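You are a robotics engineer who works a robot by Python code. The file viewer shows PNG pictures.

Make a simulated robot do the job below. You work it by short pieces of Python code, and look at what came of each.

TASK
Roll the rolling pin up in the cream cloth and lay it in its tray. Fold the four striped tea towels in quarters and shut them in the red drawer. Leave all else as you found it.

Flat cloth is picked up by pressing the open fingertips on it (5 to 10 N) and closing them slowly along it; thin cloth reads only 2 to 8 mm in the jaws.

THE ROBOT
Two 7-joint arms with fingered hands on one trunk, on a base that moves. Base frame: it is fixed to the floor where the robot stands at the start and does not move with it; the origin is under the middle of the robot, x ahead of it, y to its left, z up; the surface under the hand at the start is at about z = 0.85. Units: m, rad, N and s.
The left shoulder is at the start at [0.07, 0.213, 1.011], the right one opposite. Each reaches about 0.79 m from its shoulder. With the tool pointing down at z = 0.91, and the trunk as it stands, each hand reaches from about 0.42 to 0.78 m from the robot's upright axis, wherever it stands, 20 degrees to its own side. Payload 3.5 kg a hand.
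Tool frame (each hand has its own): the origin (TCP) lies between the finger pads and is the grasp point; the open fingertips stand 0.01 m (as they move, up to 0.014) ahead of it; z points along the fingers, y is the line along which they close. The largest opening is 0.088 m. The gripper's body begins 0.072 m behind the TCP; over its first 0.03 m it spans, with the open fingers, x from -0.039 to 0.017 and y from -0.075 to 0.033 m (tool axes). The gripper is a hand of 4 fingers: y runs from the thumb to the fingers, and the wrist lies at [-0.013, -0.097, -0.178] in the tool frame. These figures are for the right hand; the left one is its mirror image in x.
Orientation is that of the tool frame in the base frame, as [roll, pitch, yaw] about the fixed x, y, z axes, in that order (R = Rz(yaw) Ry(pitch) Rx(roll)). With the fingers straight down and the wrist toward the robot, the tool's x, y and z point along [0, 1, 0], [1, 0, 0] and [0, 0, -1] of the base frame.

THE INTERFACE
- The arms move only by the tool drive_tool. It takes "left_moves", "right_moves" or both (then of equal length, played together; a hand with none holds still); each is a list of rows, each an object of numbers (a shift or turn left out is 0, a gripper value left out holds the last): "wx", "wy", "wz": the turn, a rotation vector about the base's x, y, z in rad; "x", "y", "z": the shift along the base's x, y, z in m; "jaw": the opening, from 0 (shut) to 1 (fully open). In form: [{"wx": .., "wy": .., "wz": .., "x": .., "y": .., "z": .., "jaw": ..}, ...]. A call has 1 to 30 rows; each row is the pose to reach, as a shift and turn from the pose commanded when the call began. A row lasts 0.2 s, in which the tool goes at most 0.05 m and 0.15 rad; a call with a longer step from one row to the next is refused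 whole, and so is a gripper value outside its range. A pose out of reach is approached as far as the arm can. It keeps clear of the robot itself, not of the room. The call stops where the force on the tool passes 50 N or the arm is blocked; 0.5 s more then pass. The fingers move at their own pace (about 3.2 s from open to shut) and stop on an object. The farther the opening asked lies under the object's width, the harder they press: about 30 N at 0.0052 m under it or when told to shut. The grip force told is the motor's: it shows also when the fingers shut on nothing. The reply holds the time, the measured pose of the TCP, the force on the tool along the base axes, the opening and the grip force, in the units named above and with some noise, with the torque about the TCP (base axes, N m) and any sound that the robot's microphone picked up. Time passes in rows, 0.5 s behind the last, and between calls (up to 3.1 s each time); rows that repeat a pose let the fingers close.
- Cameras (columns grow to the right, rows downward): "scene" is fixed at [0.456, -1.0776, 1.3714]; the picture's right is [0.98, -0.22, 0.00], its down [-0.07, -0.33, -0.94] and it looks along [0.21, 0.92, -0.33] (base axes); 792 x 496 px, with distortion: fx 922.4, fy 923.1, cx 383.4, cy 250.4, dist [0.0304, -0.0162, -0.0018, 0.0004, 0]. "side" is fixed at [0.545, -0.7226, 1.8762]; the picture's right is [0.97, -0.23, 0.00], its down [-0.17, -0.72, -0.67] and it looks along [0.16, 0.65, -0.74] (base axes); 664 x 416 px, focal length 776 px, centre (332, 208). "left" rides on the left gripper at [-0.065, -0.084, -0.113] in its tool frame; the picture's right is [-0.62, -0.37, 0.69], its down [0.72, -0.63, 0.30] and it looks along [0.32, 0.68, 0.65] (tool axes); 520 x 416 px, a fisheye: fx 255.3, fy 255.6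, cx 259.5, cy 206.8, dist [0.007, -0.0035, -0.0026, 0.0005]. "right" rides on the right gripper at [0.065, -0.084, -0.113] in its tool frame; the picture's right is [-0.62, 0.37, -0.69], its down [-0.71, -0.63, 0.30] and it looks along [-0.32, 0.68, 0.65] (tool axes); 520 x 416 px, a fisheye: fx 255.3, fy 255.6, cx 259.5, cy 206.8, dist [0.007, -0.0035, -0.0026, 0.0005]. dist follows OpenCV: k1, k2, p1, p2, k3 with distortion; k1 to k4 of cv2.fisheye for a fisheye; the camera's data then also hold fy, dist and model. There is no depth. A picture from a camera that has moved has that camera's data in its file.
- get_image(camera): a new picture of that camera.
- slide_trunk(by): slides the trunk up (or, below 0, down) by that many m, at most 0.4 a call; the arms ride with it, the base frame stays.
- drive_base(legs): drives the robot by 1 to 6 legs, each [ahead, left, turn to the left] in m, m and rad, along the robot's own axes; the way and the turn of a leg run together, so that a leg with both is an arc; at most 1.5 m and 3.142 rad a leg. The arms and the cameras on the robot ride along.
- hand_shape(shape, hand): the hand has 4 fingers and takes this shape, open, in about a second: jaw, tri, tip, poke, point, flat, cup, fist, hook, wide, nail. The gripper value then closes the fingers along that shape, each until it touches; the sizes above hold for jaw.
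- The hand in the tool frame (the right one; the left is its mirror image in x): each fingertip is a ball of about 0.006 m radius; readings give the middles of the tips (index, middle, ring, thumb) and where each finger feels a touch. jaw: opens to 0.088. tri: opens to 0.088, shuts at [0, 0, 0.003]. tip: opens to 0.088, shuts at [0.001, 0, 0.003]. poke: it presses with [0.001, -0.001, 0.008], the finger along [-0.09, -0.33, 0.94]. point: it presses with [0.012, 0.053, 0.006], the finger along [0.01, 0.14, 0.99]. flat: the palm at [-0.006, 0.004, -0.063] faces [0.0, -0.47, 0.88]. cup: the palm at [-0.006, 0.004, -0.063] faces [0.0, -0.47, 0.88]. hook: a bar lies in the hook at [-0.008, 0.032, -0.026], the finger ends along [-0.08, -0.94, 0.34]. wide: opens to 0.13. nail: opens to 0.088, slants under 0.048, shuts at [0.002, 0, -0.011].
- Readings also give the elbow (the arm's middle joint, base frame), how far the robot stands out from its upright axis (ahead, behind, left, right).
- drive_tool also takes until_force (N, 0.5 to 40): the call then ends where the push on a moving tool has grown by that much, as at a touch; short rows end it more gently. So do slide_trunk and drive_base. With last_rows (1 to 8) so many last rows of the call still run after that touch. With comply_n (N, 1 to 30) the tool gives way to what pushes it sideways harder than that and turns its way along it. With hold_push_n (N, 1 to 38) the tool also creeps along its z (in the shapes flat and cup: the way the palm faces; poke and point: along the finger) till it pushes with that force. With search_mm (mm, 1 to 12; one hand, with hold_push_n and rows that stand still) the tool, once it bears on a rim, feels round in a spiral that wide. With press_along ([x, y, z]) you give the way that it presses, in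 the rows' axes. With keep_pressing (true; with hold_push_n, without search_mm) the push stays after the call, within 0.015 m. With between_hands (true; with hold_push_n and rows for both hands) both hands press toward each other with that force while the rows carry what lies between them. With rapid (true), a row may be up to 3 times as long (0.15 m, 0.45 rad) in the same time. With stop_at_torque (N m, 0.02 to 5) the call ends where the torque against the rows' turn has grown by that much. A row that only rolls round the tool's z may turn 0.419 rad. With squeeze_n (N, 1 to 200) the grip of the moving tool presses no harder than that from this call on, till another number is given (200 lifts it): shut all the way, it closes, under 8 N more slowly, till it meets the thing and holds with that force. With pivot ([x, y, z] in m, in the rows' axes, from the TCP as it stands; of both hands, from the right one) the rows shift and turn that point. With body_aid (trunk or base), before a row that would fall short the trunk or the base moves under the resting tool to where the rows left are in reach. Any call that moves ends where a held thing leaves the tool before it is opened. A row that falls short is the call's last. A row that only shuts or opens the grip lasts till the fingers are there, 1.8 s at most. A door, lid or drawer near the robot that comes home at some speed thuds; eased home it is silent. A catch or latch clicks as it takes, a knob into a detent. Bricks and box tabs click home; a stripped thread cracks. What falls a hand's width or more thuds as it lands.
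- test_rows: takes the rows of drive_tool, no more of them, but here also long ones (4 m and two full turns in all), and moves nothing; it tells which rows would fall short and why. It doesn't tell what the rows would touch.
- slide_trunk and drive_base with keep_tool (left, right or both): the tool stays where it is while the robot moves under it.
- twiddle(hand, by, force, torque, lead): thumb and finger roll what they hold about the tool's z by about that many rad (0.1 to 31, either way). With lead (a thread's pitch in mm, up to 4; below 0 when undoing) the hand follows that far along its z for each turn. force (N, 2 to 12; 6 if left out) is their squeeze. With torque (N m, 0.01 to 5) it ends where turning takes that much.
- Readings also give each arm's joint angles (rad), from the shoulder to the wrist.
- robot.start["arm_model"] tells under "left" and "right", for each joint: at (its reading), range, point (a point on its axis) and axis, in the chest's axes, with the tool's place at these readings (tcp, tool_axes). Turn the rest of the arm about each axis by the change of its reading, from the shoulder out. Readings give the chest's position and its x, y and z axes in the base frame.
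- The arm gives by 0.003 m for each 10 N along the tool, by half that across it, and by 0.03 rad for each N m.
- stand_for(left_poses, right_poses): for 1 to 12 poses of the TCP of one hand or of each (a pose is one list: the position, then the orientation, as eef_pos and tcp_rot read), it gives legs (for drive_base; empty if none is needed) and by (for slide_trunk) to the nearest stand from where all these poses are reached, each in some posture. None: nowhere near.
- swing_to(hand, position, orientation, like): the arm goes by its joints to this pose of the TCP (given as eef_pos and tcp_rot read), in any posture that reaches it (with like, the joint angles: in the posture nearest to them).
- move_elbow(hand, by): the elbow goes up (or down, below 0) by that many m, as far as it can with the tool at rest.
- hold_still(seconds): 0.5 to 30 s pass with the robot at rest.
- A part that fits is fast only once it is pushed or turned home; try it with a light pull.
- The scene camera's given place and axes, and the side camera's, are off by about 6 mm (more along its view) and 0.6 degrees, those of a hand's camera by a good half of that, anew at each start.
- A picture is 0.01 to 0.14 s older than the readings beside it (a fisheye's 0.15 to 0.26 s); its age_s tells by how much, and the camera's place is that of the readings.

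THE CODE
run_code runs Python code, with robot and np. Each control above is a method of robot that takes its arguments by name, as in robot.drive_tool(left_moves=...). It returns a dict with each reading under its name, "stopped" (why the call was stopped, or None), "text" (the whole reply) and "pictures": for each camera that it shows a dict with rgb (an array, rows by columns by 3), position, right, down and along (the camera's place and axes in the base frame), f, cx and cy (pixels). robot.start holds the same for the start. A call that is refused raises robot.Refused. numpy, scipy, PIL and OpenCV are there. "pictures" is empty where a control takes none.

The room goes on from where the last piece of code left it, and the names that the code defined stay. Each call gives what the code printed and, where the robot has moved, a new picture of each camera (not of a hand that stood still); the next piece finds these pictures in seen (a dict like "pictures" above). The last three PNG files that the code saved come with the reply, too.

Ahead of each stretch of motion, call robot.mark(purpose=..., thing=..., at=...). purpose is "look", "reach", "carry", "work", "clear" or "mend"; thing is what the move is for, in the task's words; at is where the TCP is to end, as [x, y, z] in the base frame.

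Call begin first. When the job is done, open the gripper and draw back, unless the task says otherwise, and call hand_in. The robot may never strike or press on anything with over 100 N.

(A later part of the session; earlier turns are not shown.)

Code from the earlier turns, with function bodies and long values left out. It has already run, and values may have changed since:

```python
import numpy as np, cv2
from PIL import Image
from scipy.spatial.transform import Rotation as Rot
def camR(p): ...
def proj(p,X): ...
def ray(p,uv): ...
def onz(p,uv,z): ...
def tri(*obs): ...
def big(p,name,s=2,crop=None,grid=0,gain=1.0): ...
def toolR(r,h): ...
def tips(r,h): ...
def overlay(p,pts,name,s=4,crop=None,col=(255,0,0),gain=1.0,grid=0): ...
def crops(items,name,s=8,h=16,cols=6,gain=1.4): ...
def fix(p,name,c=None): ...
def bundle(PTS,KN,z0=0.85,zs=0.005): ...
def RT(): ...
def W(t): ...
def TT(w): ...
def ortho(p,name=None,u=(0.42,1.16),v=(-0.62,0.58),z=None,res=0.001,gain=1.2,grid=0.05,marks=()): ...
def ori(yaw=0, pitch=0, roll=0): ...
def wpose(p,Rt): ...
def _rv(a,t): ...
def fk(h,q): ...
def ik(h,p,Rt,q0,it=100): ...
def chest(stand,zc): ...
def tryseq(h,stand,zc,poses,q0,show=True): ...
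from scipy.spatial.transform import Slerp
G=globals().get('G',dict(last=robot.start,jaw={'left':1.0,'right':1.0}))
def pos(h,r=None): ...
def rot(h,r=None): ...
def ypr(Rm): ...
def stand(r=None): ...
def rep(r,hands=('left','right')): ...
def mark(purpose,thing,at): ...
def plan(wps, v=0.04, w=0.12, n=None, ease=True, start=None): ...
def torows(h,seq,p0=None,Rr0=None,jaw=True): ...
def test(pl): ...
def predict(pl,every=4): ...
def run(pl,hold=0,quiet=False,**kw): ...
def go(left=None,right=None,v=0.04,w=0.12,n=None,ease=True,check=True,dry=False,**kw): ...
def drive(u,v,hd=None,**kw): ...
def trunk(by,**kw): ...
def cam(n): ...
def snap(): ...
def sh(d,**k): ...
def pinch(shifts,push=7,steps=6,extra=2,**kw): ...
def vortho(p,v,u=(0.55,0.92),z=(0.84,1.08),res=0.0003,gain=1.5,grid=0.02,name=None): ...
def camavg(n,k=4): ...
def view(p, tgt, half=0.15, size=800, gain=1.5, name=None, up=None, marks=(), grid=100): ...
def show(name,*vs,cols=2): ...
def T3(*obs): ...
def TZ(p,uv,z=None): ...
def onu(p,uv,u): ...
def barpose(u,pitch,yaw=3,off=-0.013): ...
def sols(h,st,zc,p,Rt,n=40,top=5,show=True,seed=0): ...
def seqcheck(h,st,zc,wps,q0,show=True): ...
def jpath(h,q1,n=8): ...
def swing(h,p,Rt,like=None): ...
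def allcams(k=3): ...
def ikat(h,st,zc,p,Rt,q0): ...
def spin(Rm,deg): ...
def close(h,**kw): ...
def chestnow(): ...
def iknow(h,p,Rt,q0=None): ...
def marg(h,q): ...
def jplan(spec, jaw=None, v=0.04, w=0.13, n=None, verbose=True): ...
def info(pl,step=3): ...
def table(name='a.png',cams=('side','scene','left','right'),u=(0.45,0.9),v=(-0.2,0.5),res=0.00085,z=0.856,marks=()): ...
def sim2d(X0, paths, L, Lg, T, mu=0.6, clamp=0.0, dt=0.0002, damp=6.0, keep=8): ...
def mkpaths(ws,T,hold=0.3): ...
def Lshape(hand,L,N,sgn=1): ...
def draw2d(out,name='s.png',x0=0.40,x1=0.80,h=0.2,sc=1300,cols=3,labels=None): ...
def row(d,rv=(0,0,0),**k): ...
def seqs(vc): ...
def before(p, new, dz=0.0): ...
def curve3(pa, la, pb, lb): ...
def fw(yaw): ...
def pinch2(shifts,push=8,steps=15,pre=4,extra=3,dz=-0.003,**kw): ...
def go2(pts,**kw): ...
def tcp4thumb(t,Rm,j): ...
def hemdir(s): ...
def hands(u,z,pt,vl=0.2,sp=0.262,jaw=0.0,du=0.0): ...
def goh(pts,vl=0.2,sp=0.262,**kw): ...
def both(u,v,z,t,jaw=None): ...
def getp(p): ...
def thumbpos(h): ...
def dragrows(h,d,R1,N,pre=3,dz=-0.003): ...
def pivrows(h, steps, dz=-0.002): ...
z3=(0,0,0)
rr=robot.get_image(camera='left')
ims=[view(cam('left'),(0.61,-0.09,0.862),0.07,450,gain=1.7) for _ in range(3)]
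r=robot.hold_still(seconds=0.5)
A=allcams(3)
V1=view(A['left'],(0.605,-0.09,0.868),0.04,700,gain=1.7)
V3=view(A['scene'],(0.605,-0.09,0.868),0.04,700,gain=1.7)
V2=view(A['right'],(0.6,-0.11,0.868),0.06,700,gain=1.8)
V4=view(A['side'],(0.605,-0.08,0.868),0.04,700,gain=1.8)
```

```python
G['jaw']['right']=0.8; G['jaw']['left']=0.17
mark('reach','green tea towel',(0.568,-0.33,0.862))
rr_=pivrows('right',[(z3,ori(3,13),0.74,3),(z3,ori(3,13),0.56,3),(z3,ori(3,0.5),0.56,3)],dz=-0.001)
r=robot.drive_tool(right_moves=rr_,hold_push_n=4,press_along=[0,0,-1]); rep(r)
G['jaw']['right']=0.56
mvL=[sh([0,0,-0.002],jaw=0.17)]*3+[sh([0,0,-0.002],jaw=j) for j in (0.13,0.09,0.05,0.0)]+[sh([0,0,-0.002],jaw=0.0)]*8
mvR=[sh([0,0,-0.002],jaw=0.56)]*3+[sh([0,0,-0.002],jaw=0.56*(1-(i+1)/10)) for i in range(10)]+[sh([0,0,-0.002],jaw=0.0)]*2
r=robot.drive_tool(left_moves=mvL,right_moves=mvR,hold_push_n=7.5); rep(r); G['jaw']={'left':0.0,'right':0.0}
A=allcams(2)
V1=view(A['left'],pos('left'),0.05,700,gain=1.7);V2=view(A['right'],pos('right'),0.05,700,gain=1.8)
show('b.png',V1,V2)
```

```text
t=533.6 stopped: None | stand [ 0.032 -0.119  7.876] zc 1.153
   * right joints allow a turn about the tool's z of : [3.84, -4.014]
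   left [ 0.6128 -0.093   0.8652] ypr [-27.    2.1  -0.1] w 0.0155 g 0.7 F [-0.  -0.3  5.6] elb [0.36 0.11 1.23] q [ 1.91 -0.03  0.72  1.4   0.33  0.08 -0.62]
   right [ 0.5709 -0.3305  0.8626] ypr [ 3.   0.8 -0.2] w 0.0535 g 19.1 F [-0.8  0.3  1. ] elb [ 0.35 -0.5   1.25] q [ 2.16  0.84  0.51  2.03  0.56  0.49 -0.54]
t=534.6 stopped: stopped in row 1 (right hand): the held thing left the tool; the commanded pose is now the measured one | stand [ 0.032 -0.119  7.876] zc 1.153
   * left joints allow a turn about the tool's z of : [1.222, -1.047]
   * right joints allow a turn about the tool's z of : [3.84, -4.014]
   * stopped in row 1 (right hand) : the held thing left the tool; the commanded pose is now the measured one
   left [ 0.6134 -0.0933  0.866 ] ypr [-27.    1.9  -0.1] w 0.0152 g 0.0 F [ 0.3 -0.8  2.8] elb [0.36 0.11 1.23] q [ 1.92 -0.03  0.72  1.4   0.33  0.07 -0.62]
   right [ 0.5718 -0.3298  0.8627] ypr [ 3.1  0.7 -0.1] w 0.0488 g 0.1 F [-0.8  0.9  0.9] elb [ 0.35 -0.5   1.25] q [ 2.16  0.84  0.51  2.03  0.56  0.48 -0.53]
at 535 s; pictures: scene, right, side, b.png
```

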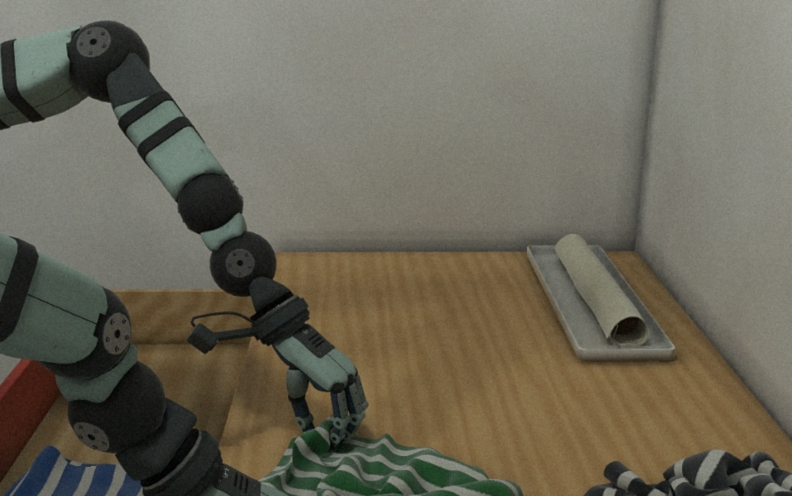

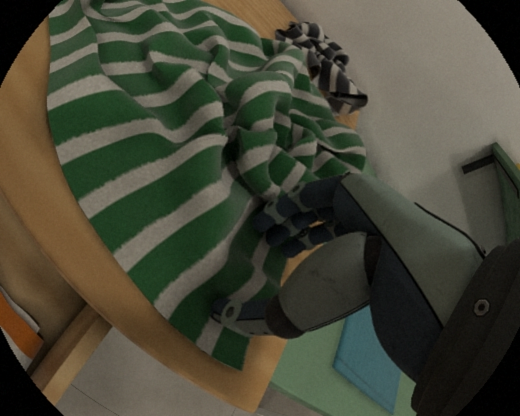

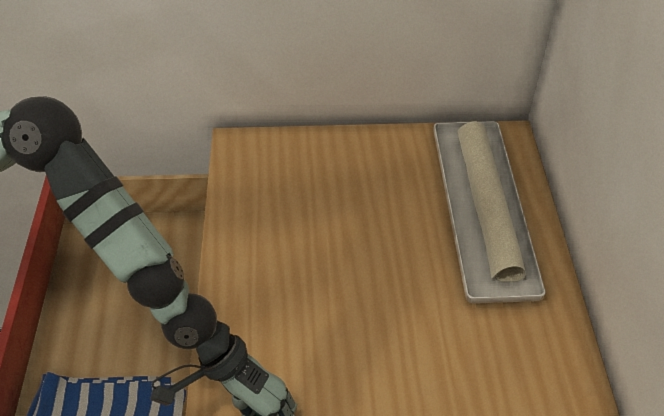

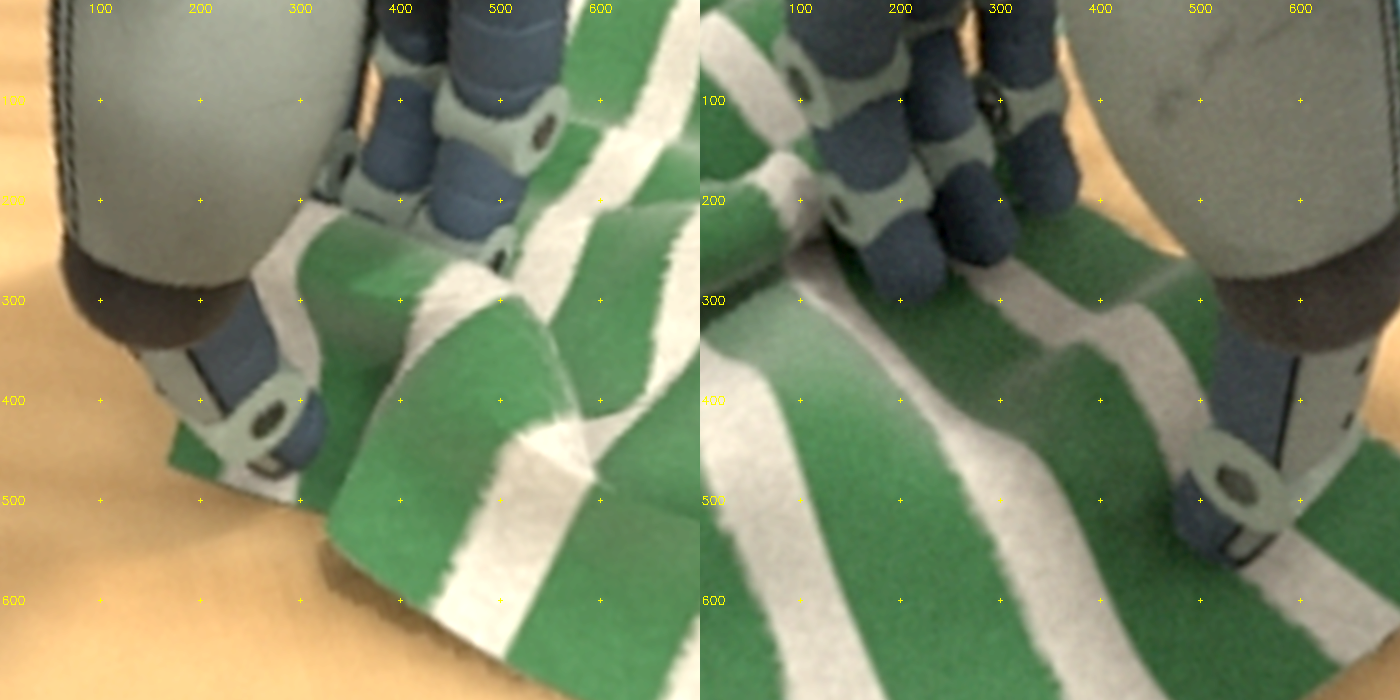

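```python
import inspect
G['jaw']={'left':0.17,'right':0.56} if isinstance(G['jaw'],dict) else G['jaw']
print(G['jaw'])
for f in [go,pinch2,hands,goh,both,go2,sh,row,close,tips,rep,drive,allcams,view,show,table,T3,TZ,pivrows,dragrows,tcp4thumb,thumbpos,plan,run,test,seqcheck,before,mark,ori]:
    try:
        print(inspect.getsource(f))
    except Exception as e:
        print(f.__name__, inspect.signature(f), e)
print(G['last']['text'])
```

```text
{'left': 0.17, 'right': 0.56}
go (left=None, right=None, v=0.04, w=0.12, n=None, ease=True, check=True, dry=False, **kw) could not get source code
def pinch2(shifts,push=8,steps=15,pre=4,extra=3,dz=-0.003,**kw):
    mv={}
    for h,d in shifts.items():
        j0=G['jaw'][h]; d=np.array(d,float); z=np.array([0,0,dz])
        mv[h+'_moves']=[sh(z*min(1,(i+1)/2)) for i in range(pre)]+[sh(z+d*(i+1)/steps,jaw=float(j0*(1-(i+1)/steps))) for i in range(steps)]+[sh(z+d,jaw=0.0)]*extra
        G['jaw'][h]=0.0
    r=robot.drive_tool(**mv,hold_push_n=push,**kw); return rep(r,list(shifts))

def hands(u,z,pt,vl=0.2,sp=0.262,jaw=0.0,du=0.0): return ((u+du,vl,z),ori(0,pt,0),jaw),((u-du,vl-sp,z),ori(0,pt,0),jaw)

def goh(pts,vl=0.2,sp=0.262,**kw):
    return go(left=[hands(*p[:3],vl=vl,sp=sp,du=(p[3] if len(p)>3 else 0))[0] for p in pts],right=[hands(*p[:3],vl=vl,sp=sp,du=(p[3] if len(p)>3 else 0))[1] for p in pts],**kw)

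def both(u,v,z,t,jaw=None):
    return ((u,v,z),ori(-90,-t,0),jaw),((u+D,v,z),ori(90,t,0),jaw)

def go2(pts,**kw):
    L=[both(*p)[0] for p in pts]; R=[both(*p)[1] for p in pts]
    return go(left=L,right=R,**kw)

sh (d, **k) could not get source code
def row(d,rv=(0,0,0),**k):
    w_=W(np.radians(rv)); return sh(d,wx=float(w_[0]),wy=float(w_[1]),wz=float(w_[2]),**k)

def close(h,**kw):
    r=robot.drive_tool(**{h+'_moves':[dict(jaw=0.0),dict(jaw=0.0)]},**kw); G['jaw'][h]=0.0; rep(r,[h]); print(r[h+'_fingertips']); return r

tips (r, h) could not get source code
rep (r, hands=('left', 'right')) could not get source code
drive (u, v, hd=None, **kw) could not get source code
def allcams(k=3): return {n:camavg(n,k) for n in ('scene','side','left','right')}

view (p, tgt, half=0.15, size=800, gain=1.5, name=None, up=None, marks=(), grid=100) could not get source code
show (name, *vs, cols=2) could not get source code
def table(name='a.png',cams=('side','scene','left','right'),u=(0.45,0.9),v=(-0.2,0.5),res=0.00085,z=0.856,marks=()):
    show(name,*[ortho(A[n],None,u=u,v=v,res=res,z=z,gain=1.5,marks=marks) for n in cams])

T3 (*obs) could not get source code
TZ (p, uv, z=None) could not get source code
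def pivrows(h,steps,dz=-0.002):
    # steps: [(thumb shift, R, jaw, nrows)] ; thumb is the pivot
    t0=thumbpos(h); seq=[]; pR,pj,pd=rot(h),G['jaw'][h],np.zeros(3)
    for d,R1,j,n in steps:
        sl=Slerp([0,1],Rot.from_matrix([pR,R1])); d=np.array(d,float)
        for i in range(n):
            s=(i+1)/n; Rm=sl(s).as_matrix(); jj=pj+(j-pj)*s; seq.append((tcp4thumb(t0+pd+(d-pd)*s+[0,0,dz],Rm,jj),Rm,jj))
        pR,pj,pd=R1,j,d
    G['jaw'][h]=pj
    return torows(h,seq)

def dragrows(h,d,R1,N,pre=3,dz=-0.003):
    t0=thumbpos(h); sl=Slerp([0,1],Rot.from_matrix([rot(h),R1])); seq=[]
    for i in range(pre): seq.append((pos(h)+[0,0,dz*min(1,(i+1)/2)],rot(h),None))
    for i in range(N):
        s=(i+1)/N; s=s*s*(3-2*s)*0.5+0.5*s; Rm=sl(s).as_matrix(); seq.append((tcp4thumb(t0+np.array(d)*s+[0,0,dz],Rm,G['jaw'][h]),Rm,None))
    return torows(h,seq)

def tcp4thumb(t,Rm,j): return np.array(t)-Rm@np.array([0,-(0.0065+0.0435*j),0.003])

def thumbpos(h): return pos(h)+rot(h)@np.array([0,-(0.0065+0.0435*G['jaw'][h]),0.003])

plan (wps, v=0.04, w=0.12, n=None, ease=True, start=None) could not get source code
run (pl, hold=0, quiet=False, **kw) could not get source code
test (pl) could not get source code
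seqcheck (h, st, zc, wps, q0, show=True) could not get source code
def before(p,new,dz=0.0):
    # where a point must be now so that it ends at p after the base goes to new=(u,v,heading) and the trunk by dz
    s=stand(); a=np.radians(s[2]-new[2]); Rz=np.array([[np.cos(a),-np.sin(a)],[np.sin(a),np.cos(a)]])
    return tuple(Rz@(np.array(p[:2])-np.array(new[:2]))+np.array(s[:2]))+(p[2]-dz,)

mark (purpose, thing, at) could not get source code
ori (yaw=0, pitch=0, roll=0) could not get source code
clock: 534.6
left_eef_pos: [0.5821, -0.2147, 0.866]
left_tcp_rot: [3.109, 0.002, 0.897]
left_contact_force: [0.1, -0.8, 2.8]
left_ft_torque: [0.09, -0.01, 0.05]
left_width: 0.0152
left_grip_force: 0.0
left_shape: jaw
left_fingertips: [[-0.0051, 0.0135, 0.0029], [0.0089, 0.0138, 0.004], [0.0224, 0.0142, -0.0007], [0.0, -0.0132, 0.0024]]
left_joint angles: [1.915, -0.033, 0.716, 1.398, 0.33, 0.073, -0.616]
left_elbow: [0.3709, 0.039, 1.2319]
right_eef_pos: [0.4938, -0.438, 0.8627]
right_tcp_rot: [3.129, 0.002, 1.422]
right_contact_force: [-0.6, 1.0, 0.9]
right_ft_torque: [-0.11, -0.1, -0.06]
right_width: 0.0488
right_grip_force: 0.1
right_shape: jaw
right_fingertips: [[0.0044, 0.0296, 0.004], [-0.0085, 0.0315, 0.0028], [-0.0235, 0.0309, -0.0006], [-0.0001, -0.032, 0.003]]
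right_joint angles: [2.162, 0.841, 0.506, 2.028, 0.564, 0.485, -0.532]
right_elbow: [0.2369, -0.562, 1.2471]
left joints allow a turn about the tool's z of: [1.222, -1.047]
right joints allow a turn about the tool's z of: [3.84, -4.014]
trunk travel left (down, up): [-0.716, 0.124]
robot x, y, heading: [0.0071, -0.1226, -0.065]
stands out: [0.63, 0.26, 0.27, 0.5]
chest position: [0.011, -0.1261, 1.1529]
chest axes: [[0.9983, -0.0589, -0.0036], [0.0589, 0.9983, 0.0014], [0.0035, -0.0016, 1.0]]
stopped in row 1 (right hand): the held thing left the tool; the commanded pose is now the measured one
at 535 s; pictures: none, as the robot has not moved
```

```python
A=allcams(3)
for h in ('left','right'): print(h,np.round(pos(h),4),np.round(ypr(h),1),np.round(thumbpos(h),4))
from PIL import Image
def gi(p,g=1.5): return np.clip(p['rgb'].astype(float)*g,0,255).astype(np.uint8)
show('a.png',view(A['left'],pos('left'),half=0.09,size=700),view(A['right'],pos('right'),half=0.09,size=700))
Image.fromarray(np.hstack([gi(A['left'],1.2),gi(A['right'],1.2)])).resize((1560,624)).save('b.png')
Image.fromarray(gi(A['scene'],1.2)).save('c.png')
```

```text
Traceback (most recent call last):
  File "code259", line 2, in <module>
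    for h in ('left','right'): print(h,np.round(pos(h),4),np.round(ypr(h),1),np.round(thumbpos(h),4))
                                                                   ~~~^^^
numpy._core._exceptions._UFuncNoLoopError: ufunc 'matmul' did not contain a loop with signature matching types (dtype('<U4'), dtype('float64')) -> None
at 535 s; pictures: none, as the robot has not moved
```

```python
for h in ('left','right'): print(h,np.round(pos(h),4),np.round(ypr(rot(h)),1),np.round(thumbpos(h),4))
from PIL import Image
def gi(p,g=1.5): return np.clip(p['rgb'].astype(float)*g,0,255).astype(np.uint8)
show('a.png',view(A['left'],pos('left'),half=0.09,size=700),view(A['right'],pos('right'),half=0.09,size=700))
Image.fromarray(np.hstack([gi(A['left'],1.2),gi(A['right'],1.2)])).resize((1560,624)).save('b.png')
Image.fromarray(gi(A['scene'],1.2)).save('c.png')
```

```text
left [ 0.6134 -0.0933  0.866 ] [-27.    1.9  -0.1] [ 0.6011 -0.087   0.8625]
right [ 0.5718 -0.3298  0.8627] [ 3.1  0.7 -0.1] [ 0.541  -0.3314  0.8593]
at 535 s; pictures: a.png, b.png, c.png
```

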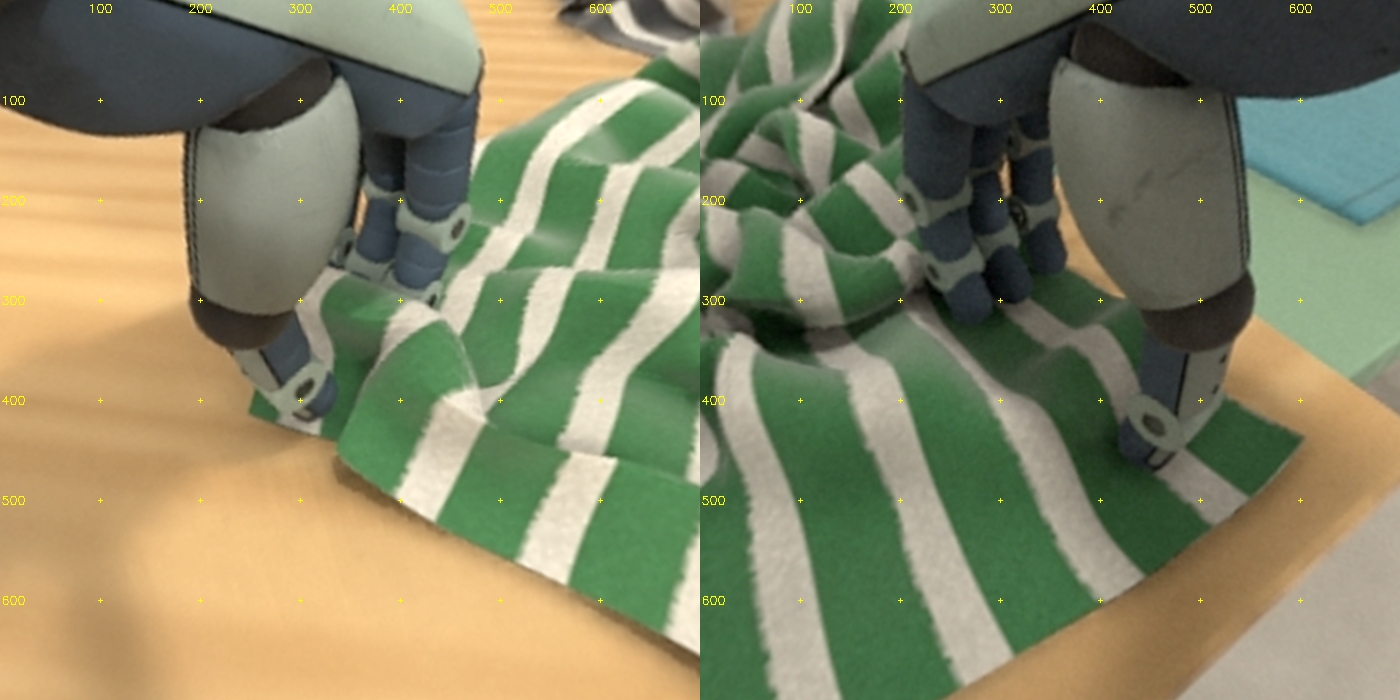

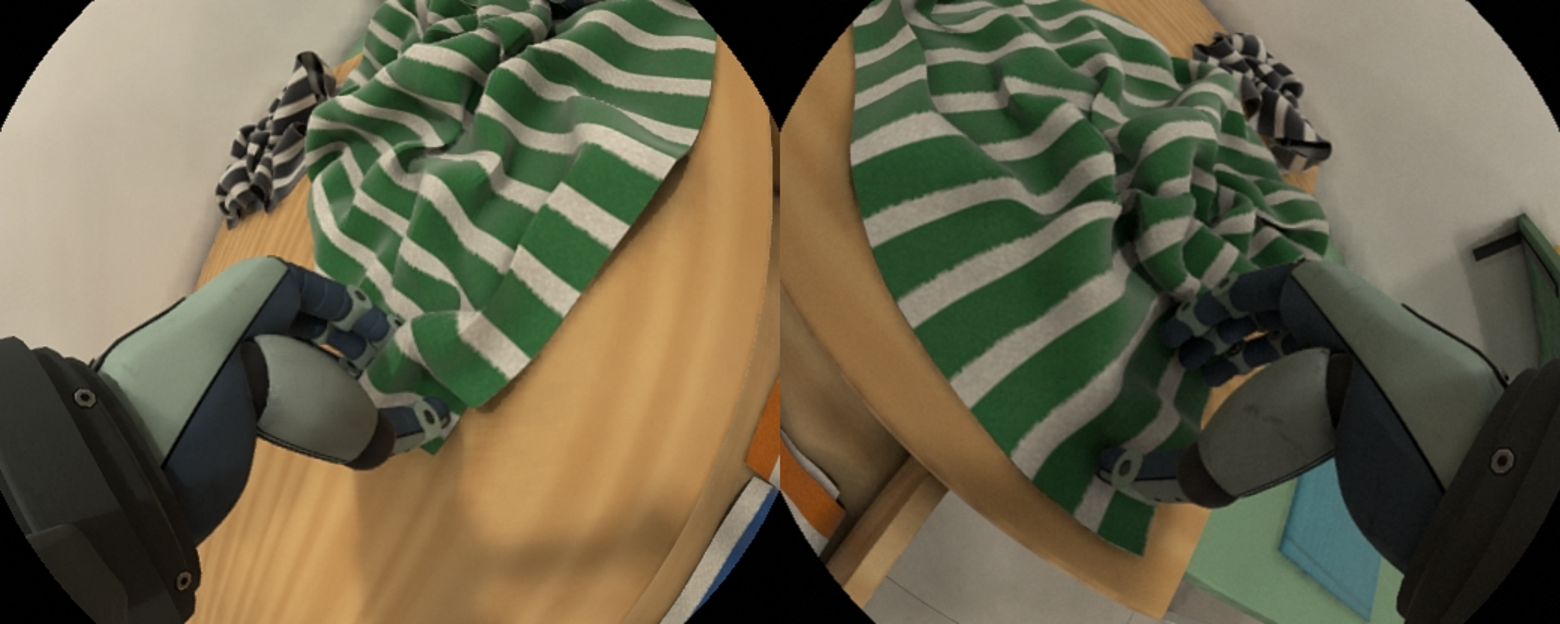

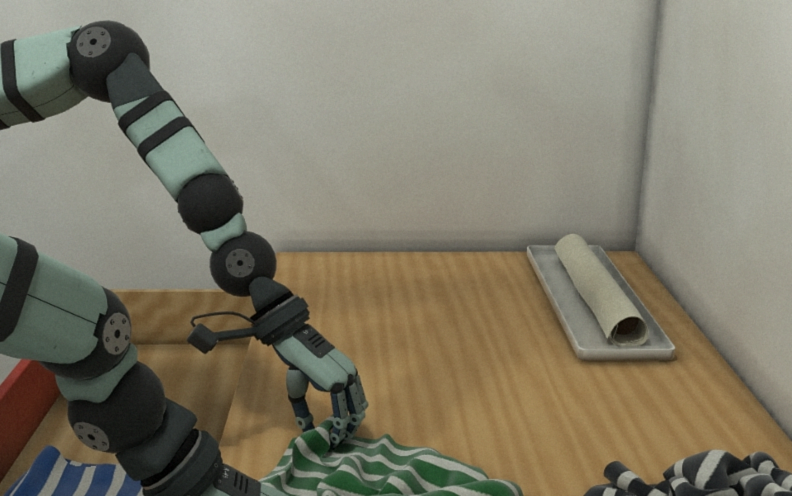

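```python
pR=view(A['right'],pos('right'),half=0.09,size=700); pL=view(A['left'],pos('left'),half=0.09,size=700)
print(type(pR), pR.keys() if isinstance(pR,dict) else None)
for uv in [(604,438),(548,497),(515,525),(445,575),(315,655),(200,698),(530,400),(445,325),(365,275)]:
    print('R',uv,np.round(TZ(pR,uv,0.855),4))
for uv in [(248,413),(330,438),(340,458),(440,525),(570,585),(698,660)]:
    print('L',uv,np.round(TZ(pL,uv,0.855),4))
qL=G['last']['left_joint angles']; qR=G['last']['right_joint angles']
ptsB=[(0.56,1.30,10),(0.60,1.24,12),(0.68,1.16,18),(0.76,1.085,22),(0.82,1.03,22),(0.78,1.02,15),(0.70,0.96,8),(0.63,0.90,3),(0.59,0.868,0),(0.56,0.868,0)]
for st,zc in [((0.148,-0.06,8),1.153),((0.10,-0.06,8),1.153),((0.10,-0.06,8),1.25)]:
    print(st,zc)
    for i,h in enumerate(('left','right')):
        try:
            seqcheck(h,st,zc,[hands(*p,vl=0.205,sp=0.28)[i][:2] for p in ptsB],qL if i==0 else qR)
        except Exception as e: print('err',e)
```

```text
<class 'dict'> dict_keys(['position', 'right', 'down', 'along', 'f', 'cx', 'cy', 'rgb'])
R (604, 438) [ 0.5175 -0.3656  0.855 ]
R (548, 497) [ 0.515  -0.3424  0.855 ]
R (515, 525) [ 0.5148 -0.3314  0.855 ]
R (445, 575) [ 0.5158 -0.312   0.855 ]
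R (315, 655) [ 0.5192 -0.2827  0.855 ]
R (200, 698) [ 0.5254 -0.2626  0.855 ]
R (530, 400) [ 0.536  -0.3603  0.855 ]
R (445, 325) [ 0.5692 -0.362   0.855 ]
R (365, 275) [ 0.6009 -0.3575  0.855 ]
L (248, 413) [ 0.5972 -0.0696  0.855 ]
L (330, 438) [ 0.5931 -0.0918  0.855 ]
L (340, 458) [ 0.5877 -0.0952  0.855 ]
L (440, 525) [ 0.5742 -0.1201  0.855 ]
L (570, 585) [ 0.5652 -0.1472  0.855 ]
L (698, 660) [ 0.5546 -0.1697  0.855 ]
(0.148, -0.06, 8) 1.153
   left (0.148, -0.06, 8) 1.153 err 0.0002 margin 0.04 (j1) elbow max v 0.40 end q [ 2.05  0.86  0.73  2.25  0.69  0.6  -0.57] [0.35 0.4  1.23]
   right (0.148, -0.06, 8) 1.153 err 0.0091 margin 0.04 (j1) elbow max v -0.21 end q [2.02 0.04 0.9  2.24 1.21 0.51 0.72] [ 0.51 -0.21  1.27]
(0.1, -0.06, 8) 1.153
   left (0.1, -0.06, 8) 1.153 err 0.0002 margin 0.04 (j1) elbow max v 0.36 end q [ 2.1   0.69  0.62  2.07  0.55  0.47 -0.56] [0.33 0.36 1.25]
   right (0.1, -0.06, 8) 1.153 err 0.0002 margin 0.04 (j1) elbow max v -0.23 end q [2.05 0.1  0.82 2.09 1.03 0.47 0.47] [ 0.47 -0.23  1.27]
(0.1, -0.06, 8) 1.25
   left (0.1, -0.06, 8) 1.25 err 0.0002 margin 0.04 (j1) elbow max v 0.34 end q [ 1.85  0.56  0.48  1.9   0.24  0.58 -0.64] [0.37 0.34 1.3 ]
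   right (0.1, -0.06, 8) 1.25 err 0.0002 margin 0.10 (j1) elbow max v -0.20 end q [1.79 0.   0.67 1.9  0.9  0.64 0.43] [ 0.48 -0.2   1.29]
at 535 s; pictures: none, as the robot has not moved
```

```python
mark('reach','green striped tea towel',(0.555,-0.33,0.862))
r=robot.drive_tool(right_moves=[sh((0,0,0.006)),sh((-0.009,0,0.008)),sh((-0.017,0,0.005)),sh((-0.017,0,0.0))]); rep(r,['right'])
print(r['stopped'])
if r['stopped'] is None and r['right_width']>0.045:
    mark('work','green striped tea towel',(0.555,-0.33,0.861))
    pre=4;N=12
    L=[sh((0,0,-0.003*min(1,(i+1)/2)),jaw=0.17) for i in range(pre)]+[sh((0,0,-0.003),jaw=float(0.17*min(1,(N-1-i)/5))) for i in range(N)]+[sh((0,0,-0.003),jaw=0.0)]*3
    R=[sh((0,0,-0.002*min(1,(i+1)/2)),jaw=0.56) for i in range(pre)]+[sh((0,0,-0.002),jaw=float(0.56*(N-1-i)/N)) for i in range(N)]+[sh((0,0,-0.002),jaw=0.0)]*3
    r=robot.drive_tool(left_moves=L,right_moves=R,hold_push_n=7.5); rep(r); print(r['stopped'])
    G['jaw']={'left':0.0,'right':0.0}
    A=allcams(2)
    show('a.png',view(A['left'],pos('left'),half=0.09,size=700),view(A['right'],pos('right'),half=0.09,size=700))
```

```text
t=536.4 stopped: None | stand [ 0.032 -0.119  7.876] zc 1.153
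   * right joints allow a turn about the tool's z of : [3.665, -3.84]
   right [ 0.5537 -0.3309  0.8629] ypr [ 3.   0.8 -0.2] w 0.0492 g 0.0 F [-1.1  0.8 -0.5] elb [ 0.34 -0.51  1.25] q [ 2.19  0.87  0.48  2.1   0.58  0.53 -0.52]
None
t=538.6 stopped: stopped in row 6 (right hand): the held thing left the tool; the commanded pose is now the measured one | stand [ 0.032 -0.119  7.876] zc 1.153
   * left_mean force : [-0.4, -0.23, 8.8]
   * right_mean force : [-0.85, 0.66, 6.76]
   * left joints allow a turn about the tool's z of : [1.222, -1.047]
   * right joints allow a turn about the tool's z of : [3.665, -3.84]
   * stopped in row 6 (right hand) : the held thing left the tool; the commanded pose is now the measured one
   left [ 0.6136 -0.0928  0.8665] ypr [-27.    1.9  -0.1] w 0.0165 g 0.1 F [ 0.2 -0.7  0.8] elb [0.36 0.11 1.23] q [ 1.92 -0.04  0.71  1.4   0.33  0.07 -0.62]
   right [ 0.5568 -0.3285  0.8626] ypr [ 3.1  1.  -0.1] w 0.0465 g 0.0 F [-1.2  0.8  5.4] elb [ 0.34 -0.51  1.25] q [ 2.18  0.86  0.49  2.09  0.57  0.53 -0.52]
stopped in row 6 (right hand): the held thing left the tool; the commanded pose is now the measured one
at 539 s; pictures: scene, right, side, a.png
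```

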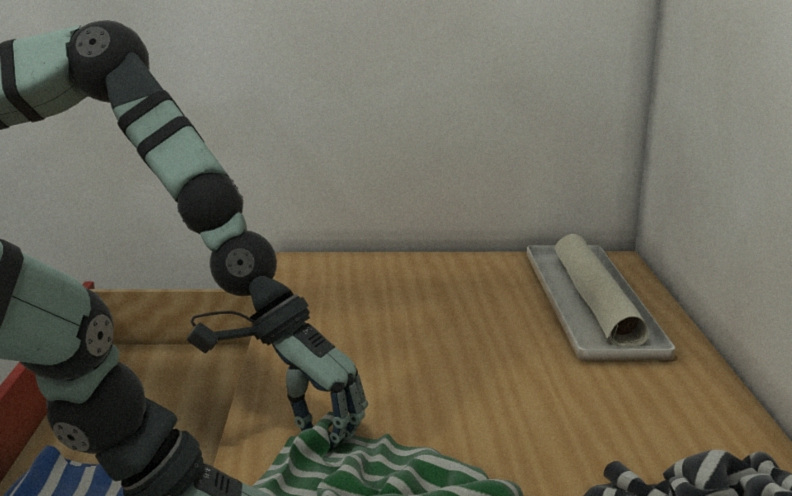

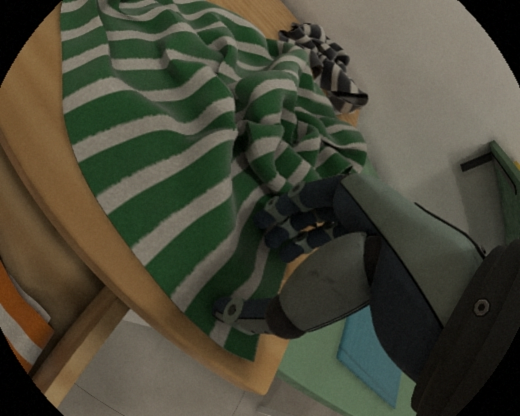

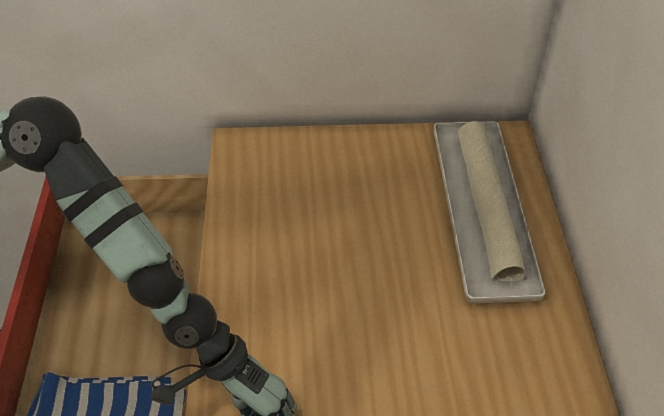

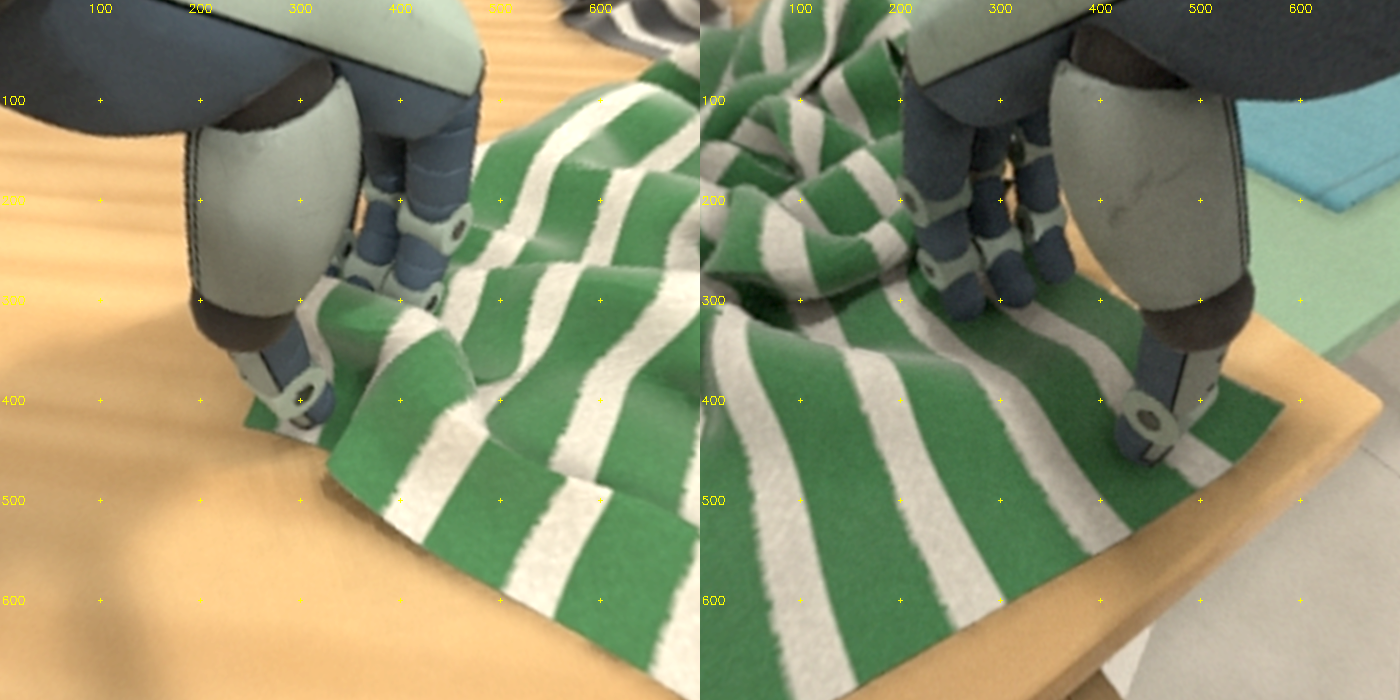

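```python
print(r['text'])
pR=view(A['right'],pos('right'),half=0.09,size=700); pL=view(A['left'],pos('left'),half=0.09,size=700)
for uv in [(585,405),(530,465),(430,535),(305,603),(155,680),(365,270)]:
    print('R',uv,np.round(TZ(pR,uv,0.855),4))
for uv in [(245,425),(320,443),(328,470),(385,515),(510,595),(650,670)]:
    print('L',uv,np.round(TZ(pL,uv,0.855),4))
G['jaw']={'left':0.185,'right':0.53}
print(thumbpos('right'),thumbpos('left'))
```

```text
clock: 538.6
left_eef_pos: [0.5824, -0.2143, 0.8665]
left_tcp_rot: [3.108, 0.002, 0.897]
left_contact_force: [0.1, -0.7, 0.8]
left_mean force: [-0.4, -0.23, 8.8]
left_ft_torque: [0.09, -0.02, 0.05]
left_width: 0.0165
left_grip_force: 0.1
left_shape: jaw
left_fingertips: [[-0.0051, 0.0135, 0.0029], [0.01, 0.0139, 0.004], [0.0228, 0.0145, -0.0002], [-0.001, -0.0165, 0.0034]]
left_joint angles: [1.916, -0.035, 0.714, 1.395, 0.33, 0.07, -0.616]
left_elbow: [0.371, 0.0381, 1.2319]
right_eef_pos: [0.4794, -0.4338, 0.8626]
right_tcp_rot: [3.124, 0.002, 1.423]
right_contact_force: [-1.0, 1.0, 5.4]
right_mean force: [-0.85, 0.66, 6.76]
right_ft_torque: [-0.12, -0.13, -0.08]
right_width: 0.0465
right_grip_force: 0.0
right_shape: jaw
right_fingertips: [[0.0052, 0.0331, 0.0039], [-0.0091, 0.0292, 0.0034], [-0.0227, 0.0265, 0.0003], [-0.0009, -0.0311, 0.002]]
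right_joint angles: [2.182, 0.859, 0.489, 2.087, 0.569, 0.527, -0.517]
right_elbow: [0.232, -0.5662, 1.248]
left joints allow a turn about the tool's z of: [1.222, -1.047]
right joints allow a turn about the tool's z of: [3.665, -3.84]
trunk travel left (down, up): [-0.716, 0.124]
robot x, y, heading: [0.0072, -0.1226, -0.065]
stands out: [0.63, 0.26, 0.28, 0.51]
chest position: [0.0105, -0.1258, 1.1528]
chest axes: [[0.9983, -0.0589, -0.0032], [0.0589, 0.9983, 0.0009], [0.0032, -0.0011, 1.0]]
stopped in row 6 (right hand): the held thing left the tool; the commanded pose is now the measured one
R (585, 405) [ 0.5117 -0.369   0.855 ]
R (530, 465) [ 0.5081 -0.3443  0.855 ]
R (430, 535) [ 0.509  -0.3141  0.855 ]
R (305, 603) [ 0.5129 -0.2852  0.855 ]
R (155, 680) [ 0.5176 -0.2564  0.855 ]
R (365, 270) [ 0.5881 -0.3578  0.855 ]
L (245, 425) [ 0.5939 -0.0693  0.855 ]
L (320, 443) [ 0.5917 -0.0891  0.855 ]
L (328, 470) [ 0.5844 -0.0926  0.855 ]
L (385, 515) [ 0.5751 -0.1074  0.855 ]
L (510, 595) [ 0.5616 -0.1347  0.855 ]
L (650, 670) [ 0.5517 -0.1603  0.855 ]
[ 0.52738277 -0.33016161  0.85908055] [ 0.60072828 -0.08626517  0.8630131 ]
at 539 s; pictures: none, as the robot has not moved
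```

```python
L=[sh((0,0,-0.0015)),sh((0,0,-0.0025)),sh((0,0,-0.0025))]+[sh((0,0,-0.0025),jaw=0.0)]*10
R=[sh((0,0,-0.0015),jaw=0.0)]*13
r=robot.drive_tool(left_moves=L,right_moves=R,hold_push_n=7); rep(r); print(r['stopped'])
print(r['left_fingertips'],r['right_fingertips'])
A=allcams(2)
show('a.png',view(A['left'],pos('left'),half=0.09,size=700),view(A['right'],pos('right'),half=0.09,size=700))
```

```text
t=542.7 stopped: None | stand [ 0.032 -0.119  7.876] zc 1.153
   * left_mean force : [-1.32, 0.09, 7.47]
   * right_mean force : [-0.98, 1.13, 6.96]
   * left joints allow a turn about the tool's z of : [1.222, -1.047]
   * right joints allow a turn about the tool's z of : [3.665, -3.84]
   left [ 0.6139 -0.0939  0.8665] ypr [-27.    2.2  -0.2] w 0.0 g 30.0 F [-1.8  0.   7.3] elb [0.36 0.11 1.23] q [ 1.91 -0.04  0.71  1.39  0.32  0.07 -0.62]
   right [ 0.5567 -0.3286  0.8624] ypr [ 3.   0.9 -0. ] w 0.0409 g 0.0 F [-0.   1.6  5.7] elb [ 0.34 -0.51  1.25] q [ 2.18  0.86  0.49  2.08  0.56  0.52 -0.52]
None
[[-0.0068, 0.0027, 0.0041], [0.0102, -0.0008, 0.0031], [0.0229, -0.0019, 0.0009], [-0.0003, -0.0063, 0.0032]] [[0.0047, 0.0258, 0.003], [-0.009, 0.0262, 0.0032], [-0.0234, 0.0275, -0.0003], [0.0004, -0.0266, 0.0019]]
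at 543 s; pictures: scene, right, left, side, a.png
```

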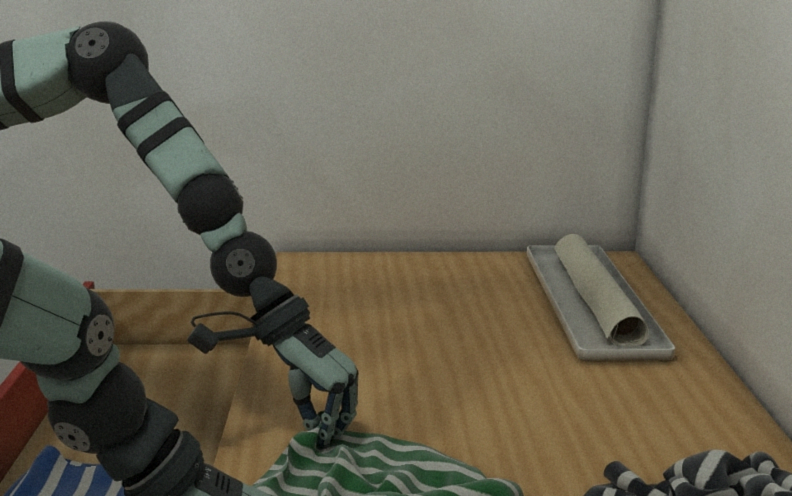

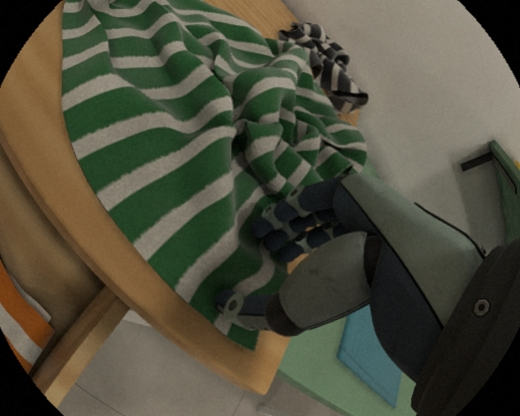

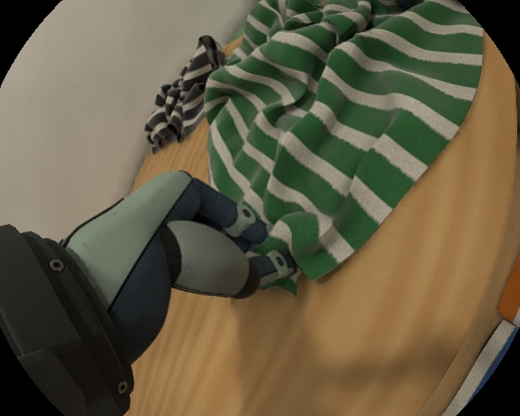

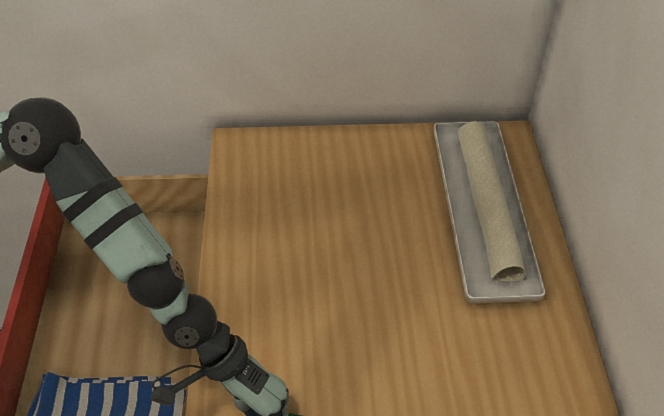

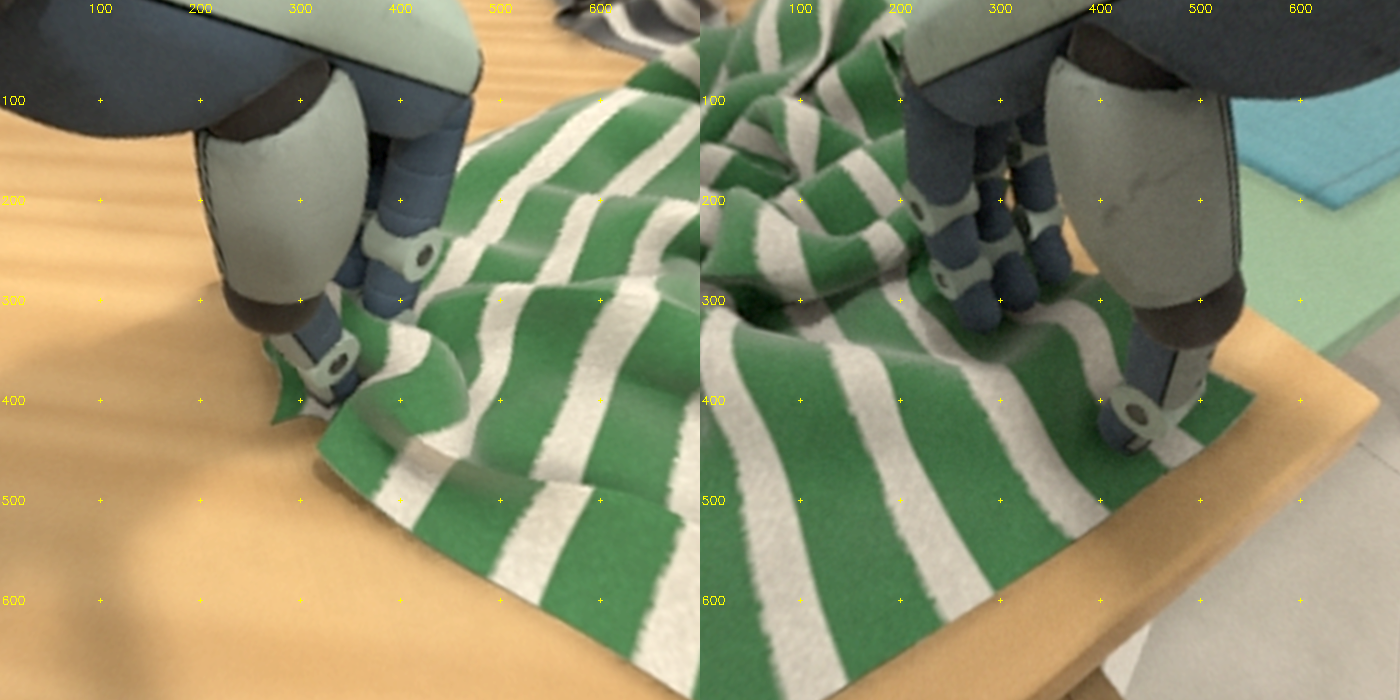

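```python
print(r['text'])
G['jaw']={'left':0.0,'right':0.465}
```

```text
clock: 542.7
left_eef_pos: [0.5825, -0.2154, 0.8665]
left_tcp_rot: [3.104, 0.004, 0.897]
left_contact_force: [-1.8, 0.4, 7.3]
left_mean force: [-1.32, 0.09, 7.47]
left_ft_torque: [0.04, 0.05, 0.03]
left_width: 0.0
left_grip_force: 30.0
left_shape: jaw
left_fingertips: [[-0.0068, 0.0027, 0.0041], [0.0102, -0.0008, 0.0031], [0.0229, -0.0019, 0.0009], [-0.0003, -0.0063, 0.0032]]
left_joint angles: [1.911, -0.037, 0.712, 1.388, 0.323, 0.07, -0.616]
left_elbow: [0.3721, 0.037, 1.2309]
right_eef_pos: [0.4793, -0.4338, 0.8624]
right_tcp_rot: [3.126, 0.0, 1.421]
right_contact_force: [0.3, 1.6, 5.7]
right_mean force: [-0.98, 1.13, 6.96]
right_ft_torque: [-0.1, 0.02, -0.11]
right_width: 0.0409
right_grip_force: 0.0
right_shape: jaw
right_fingertips: [[0.0047, 0.0258, 0.003], [-0.009, 0.0262, 0.0032], [-0.0234, 0.0275, -0.0003], [0.0004, -0.0266, 0.0019]]
right_joint angles: [2.178, 0.855, 0.487, 2.08, 0.565, 0.524, -0.517]
right_elbow: [0.2329, -0.5652, 1.2482]
left joints allow a turn about the tool's z of: [1.222, -1.047]
right joints allow a turn about the tool's z of: [3.665, -3.84]
trunk travel left (down, up): [-0.716, 0.124]
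robot x, y, heading: [0.0072, -0.1226, -0.065]
stands out: [0.62, 0.26, 0.28, 0.51]
chest position: [0.009, -0.1252, 1.1529]
chest axes: [[0.9983, -0.0589, -0.0018], [0.0589, 0.9983, 0.0006], [0.0018, -0.0008, 1.0]]
at 543 s; pictures: none, as the robot has not moved
```

```python
R=[sh((0,0,-0.001),jaw=float(j)) for j in (0.41,0.35,0.29,0.23,0.17,0.11,0.05,0.0,0.0,0.0,0.0)]
r=robot.drive_tool(right_moves=R,hold_push_n=7.5); rep(r); print(r['stopped'])
print(r['left_fingertips'],r['right_fingertips'])
A=allcams(2)
show('a.png',view(A['left'],pos('left'),half=0.09,size=700),view(A['right'],pos('right'),half=0.09,size=700))
```

```text
t=551.3 stopped: None | stand [ 0.032 -0.119  7.876] zc 1.153
   * left_mean force : [-1.15, -0.15, 6.57]
   * right_mean force : [-0.77, 0.85, 7.02]
   * right joints allow a turn about the tool's z of : [3.665, -3.84]
   left [ 0.6142 -0.094   0.8665] ypr [-27.    2.3  -0.3] w 0.0 g 29.9 F [-0.9 -0.7  6.5] elb [0.36 0.11 1.23] q [ 1.91 -0.04  0.71  1.39  0.32  0.07 -0.62]
   right [ 0.5559 -0.3279  0.861 ] ypr [3.1 1.2 0. ] w 0.0046 g 30.2 F [-0.8  2.2  7.3] elb [ 0.34 -0.51  1.25] q [ 2.17  0.86  0.48  2.09  0.55  0.53 -0.52]
None
[[-0.0068, 0.0027, 0.0041], [0.0102, -0.0008, 0.0031], [0.0229, -0.0019, 0.0009], [-0.0003, -0.0063, 0.0032]] [[0.0053, 0.0071, 0.0024], [-0.0089, 0.0078, 0.0022], [-0.0234, 0.0038, 0.0001], [0.0005, -0.0024, 0.0001]]
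at 551 s; pictures: scene, right, side, a.png
```

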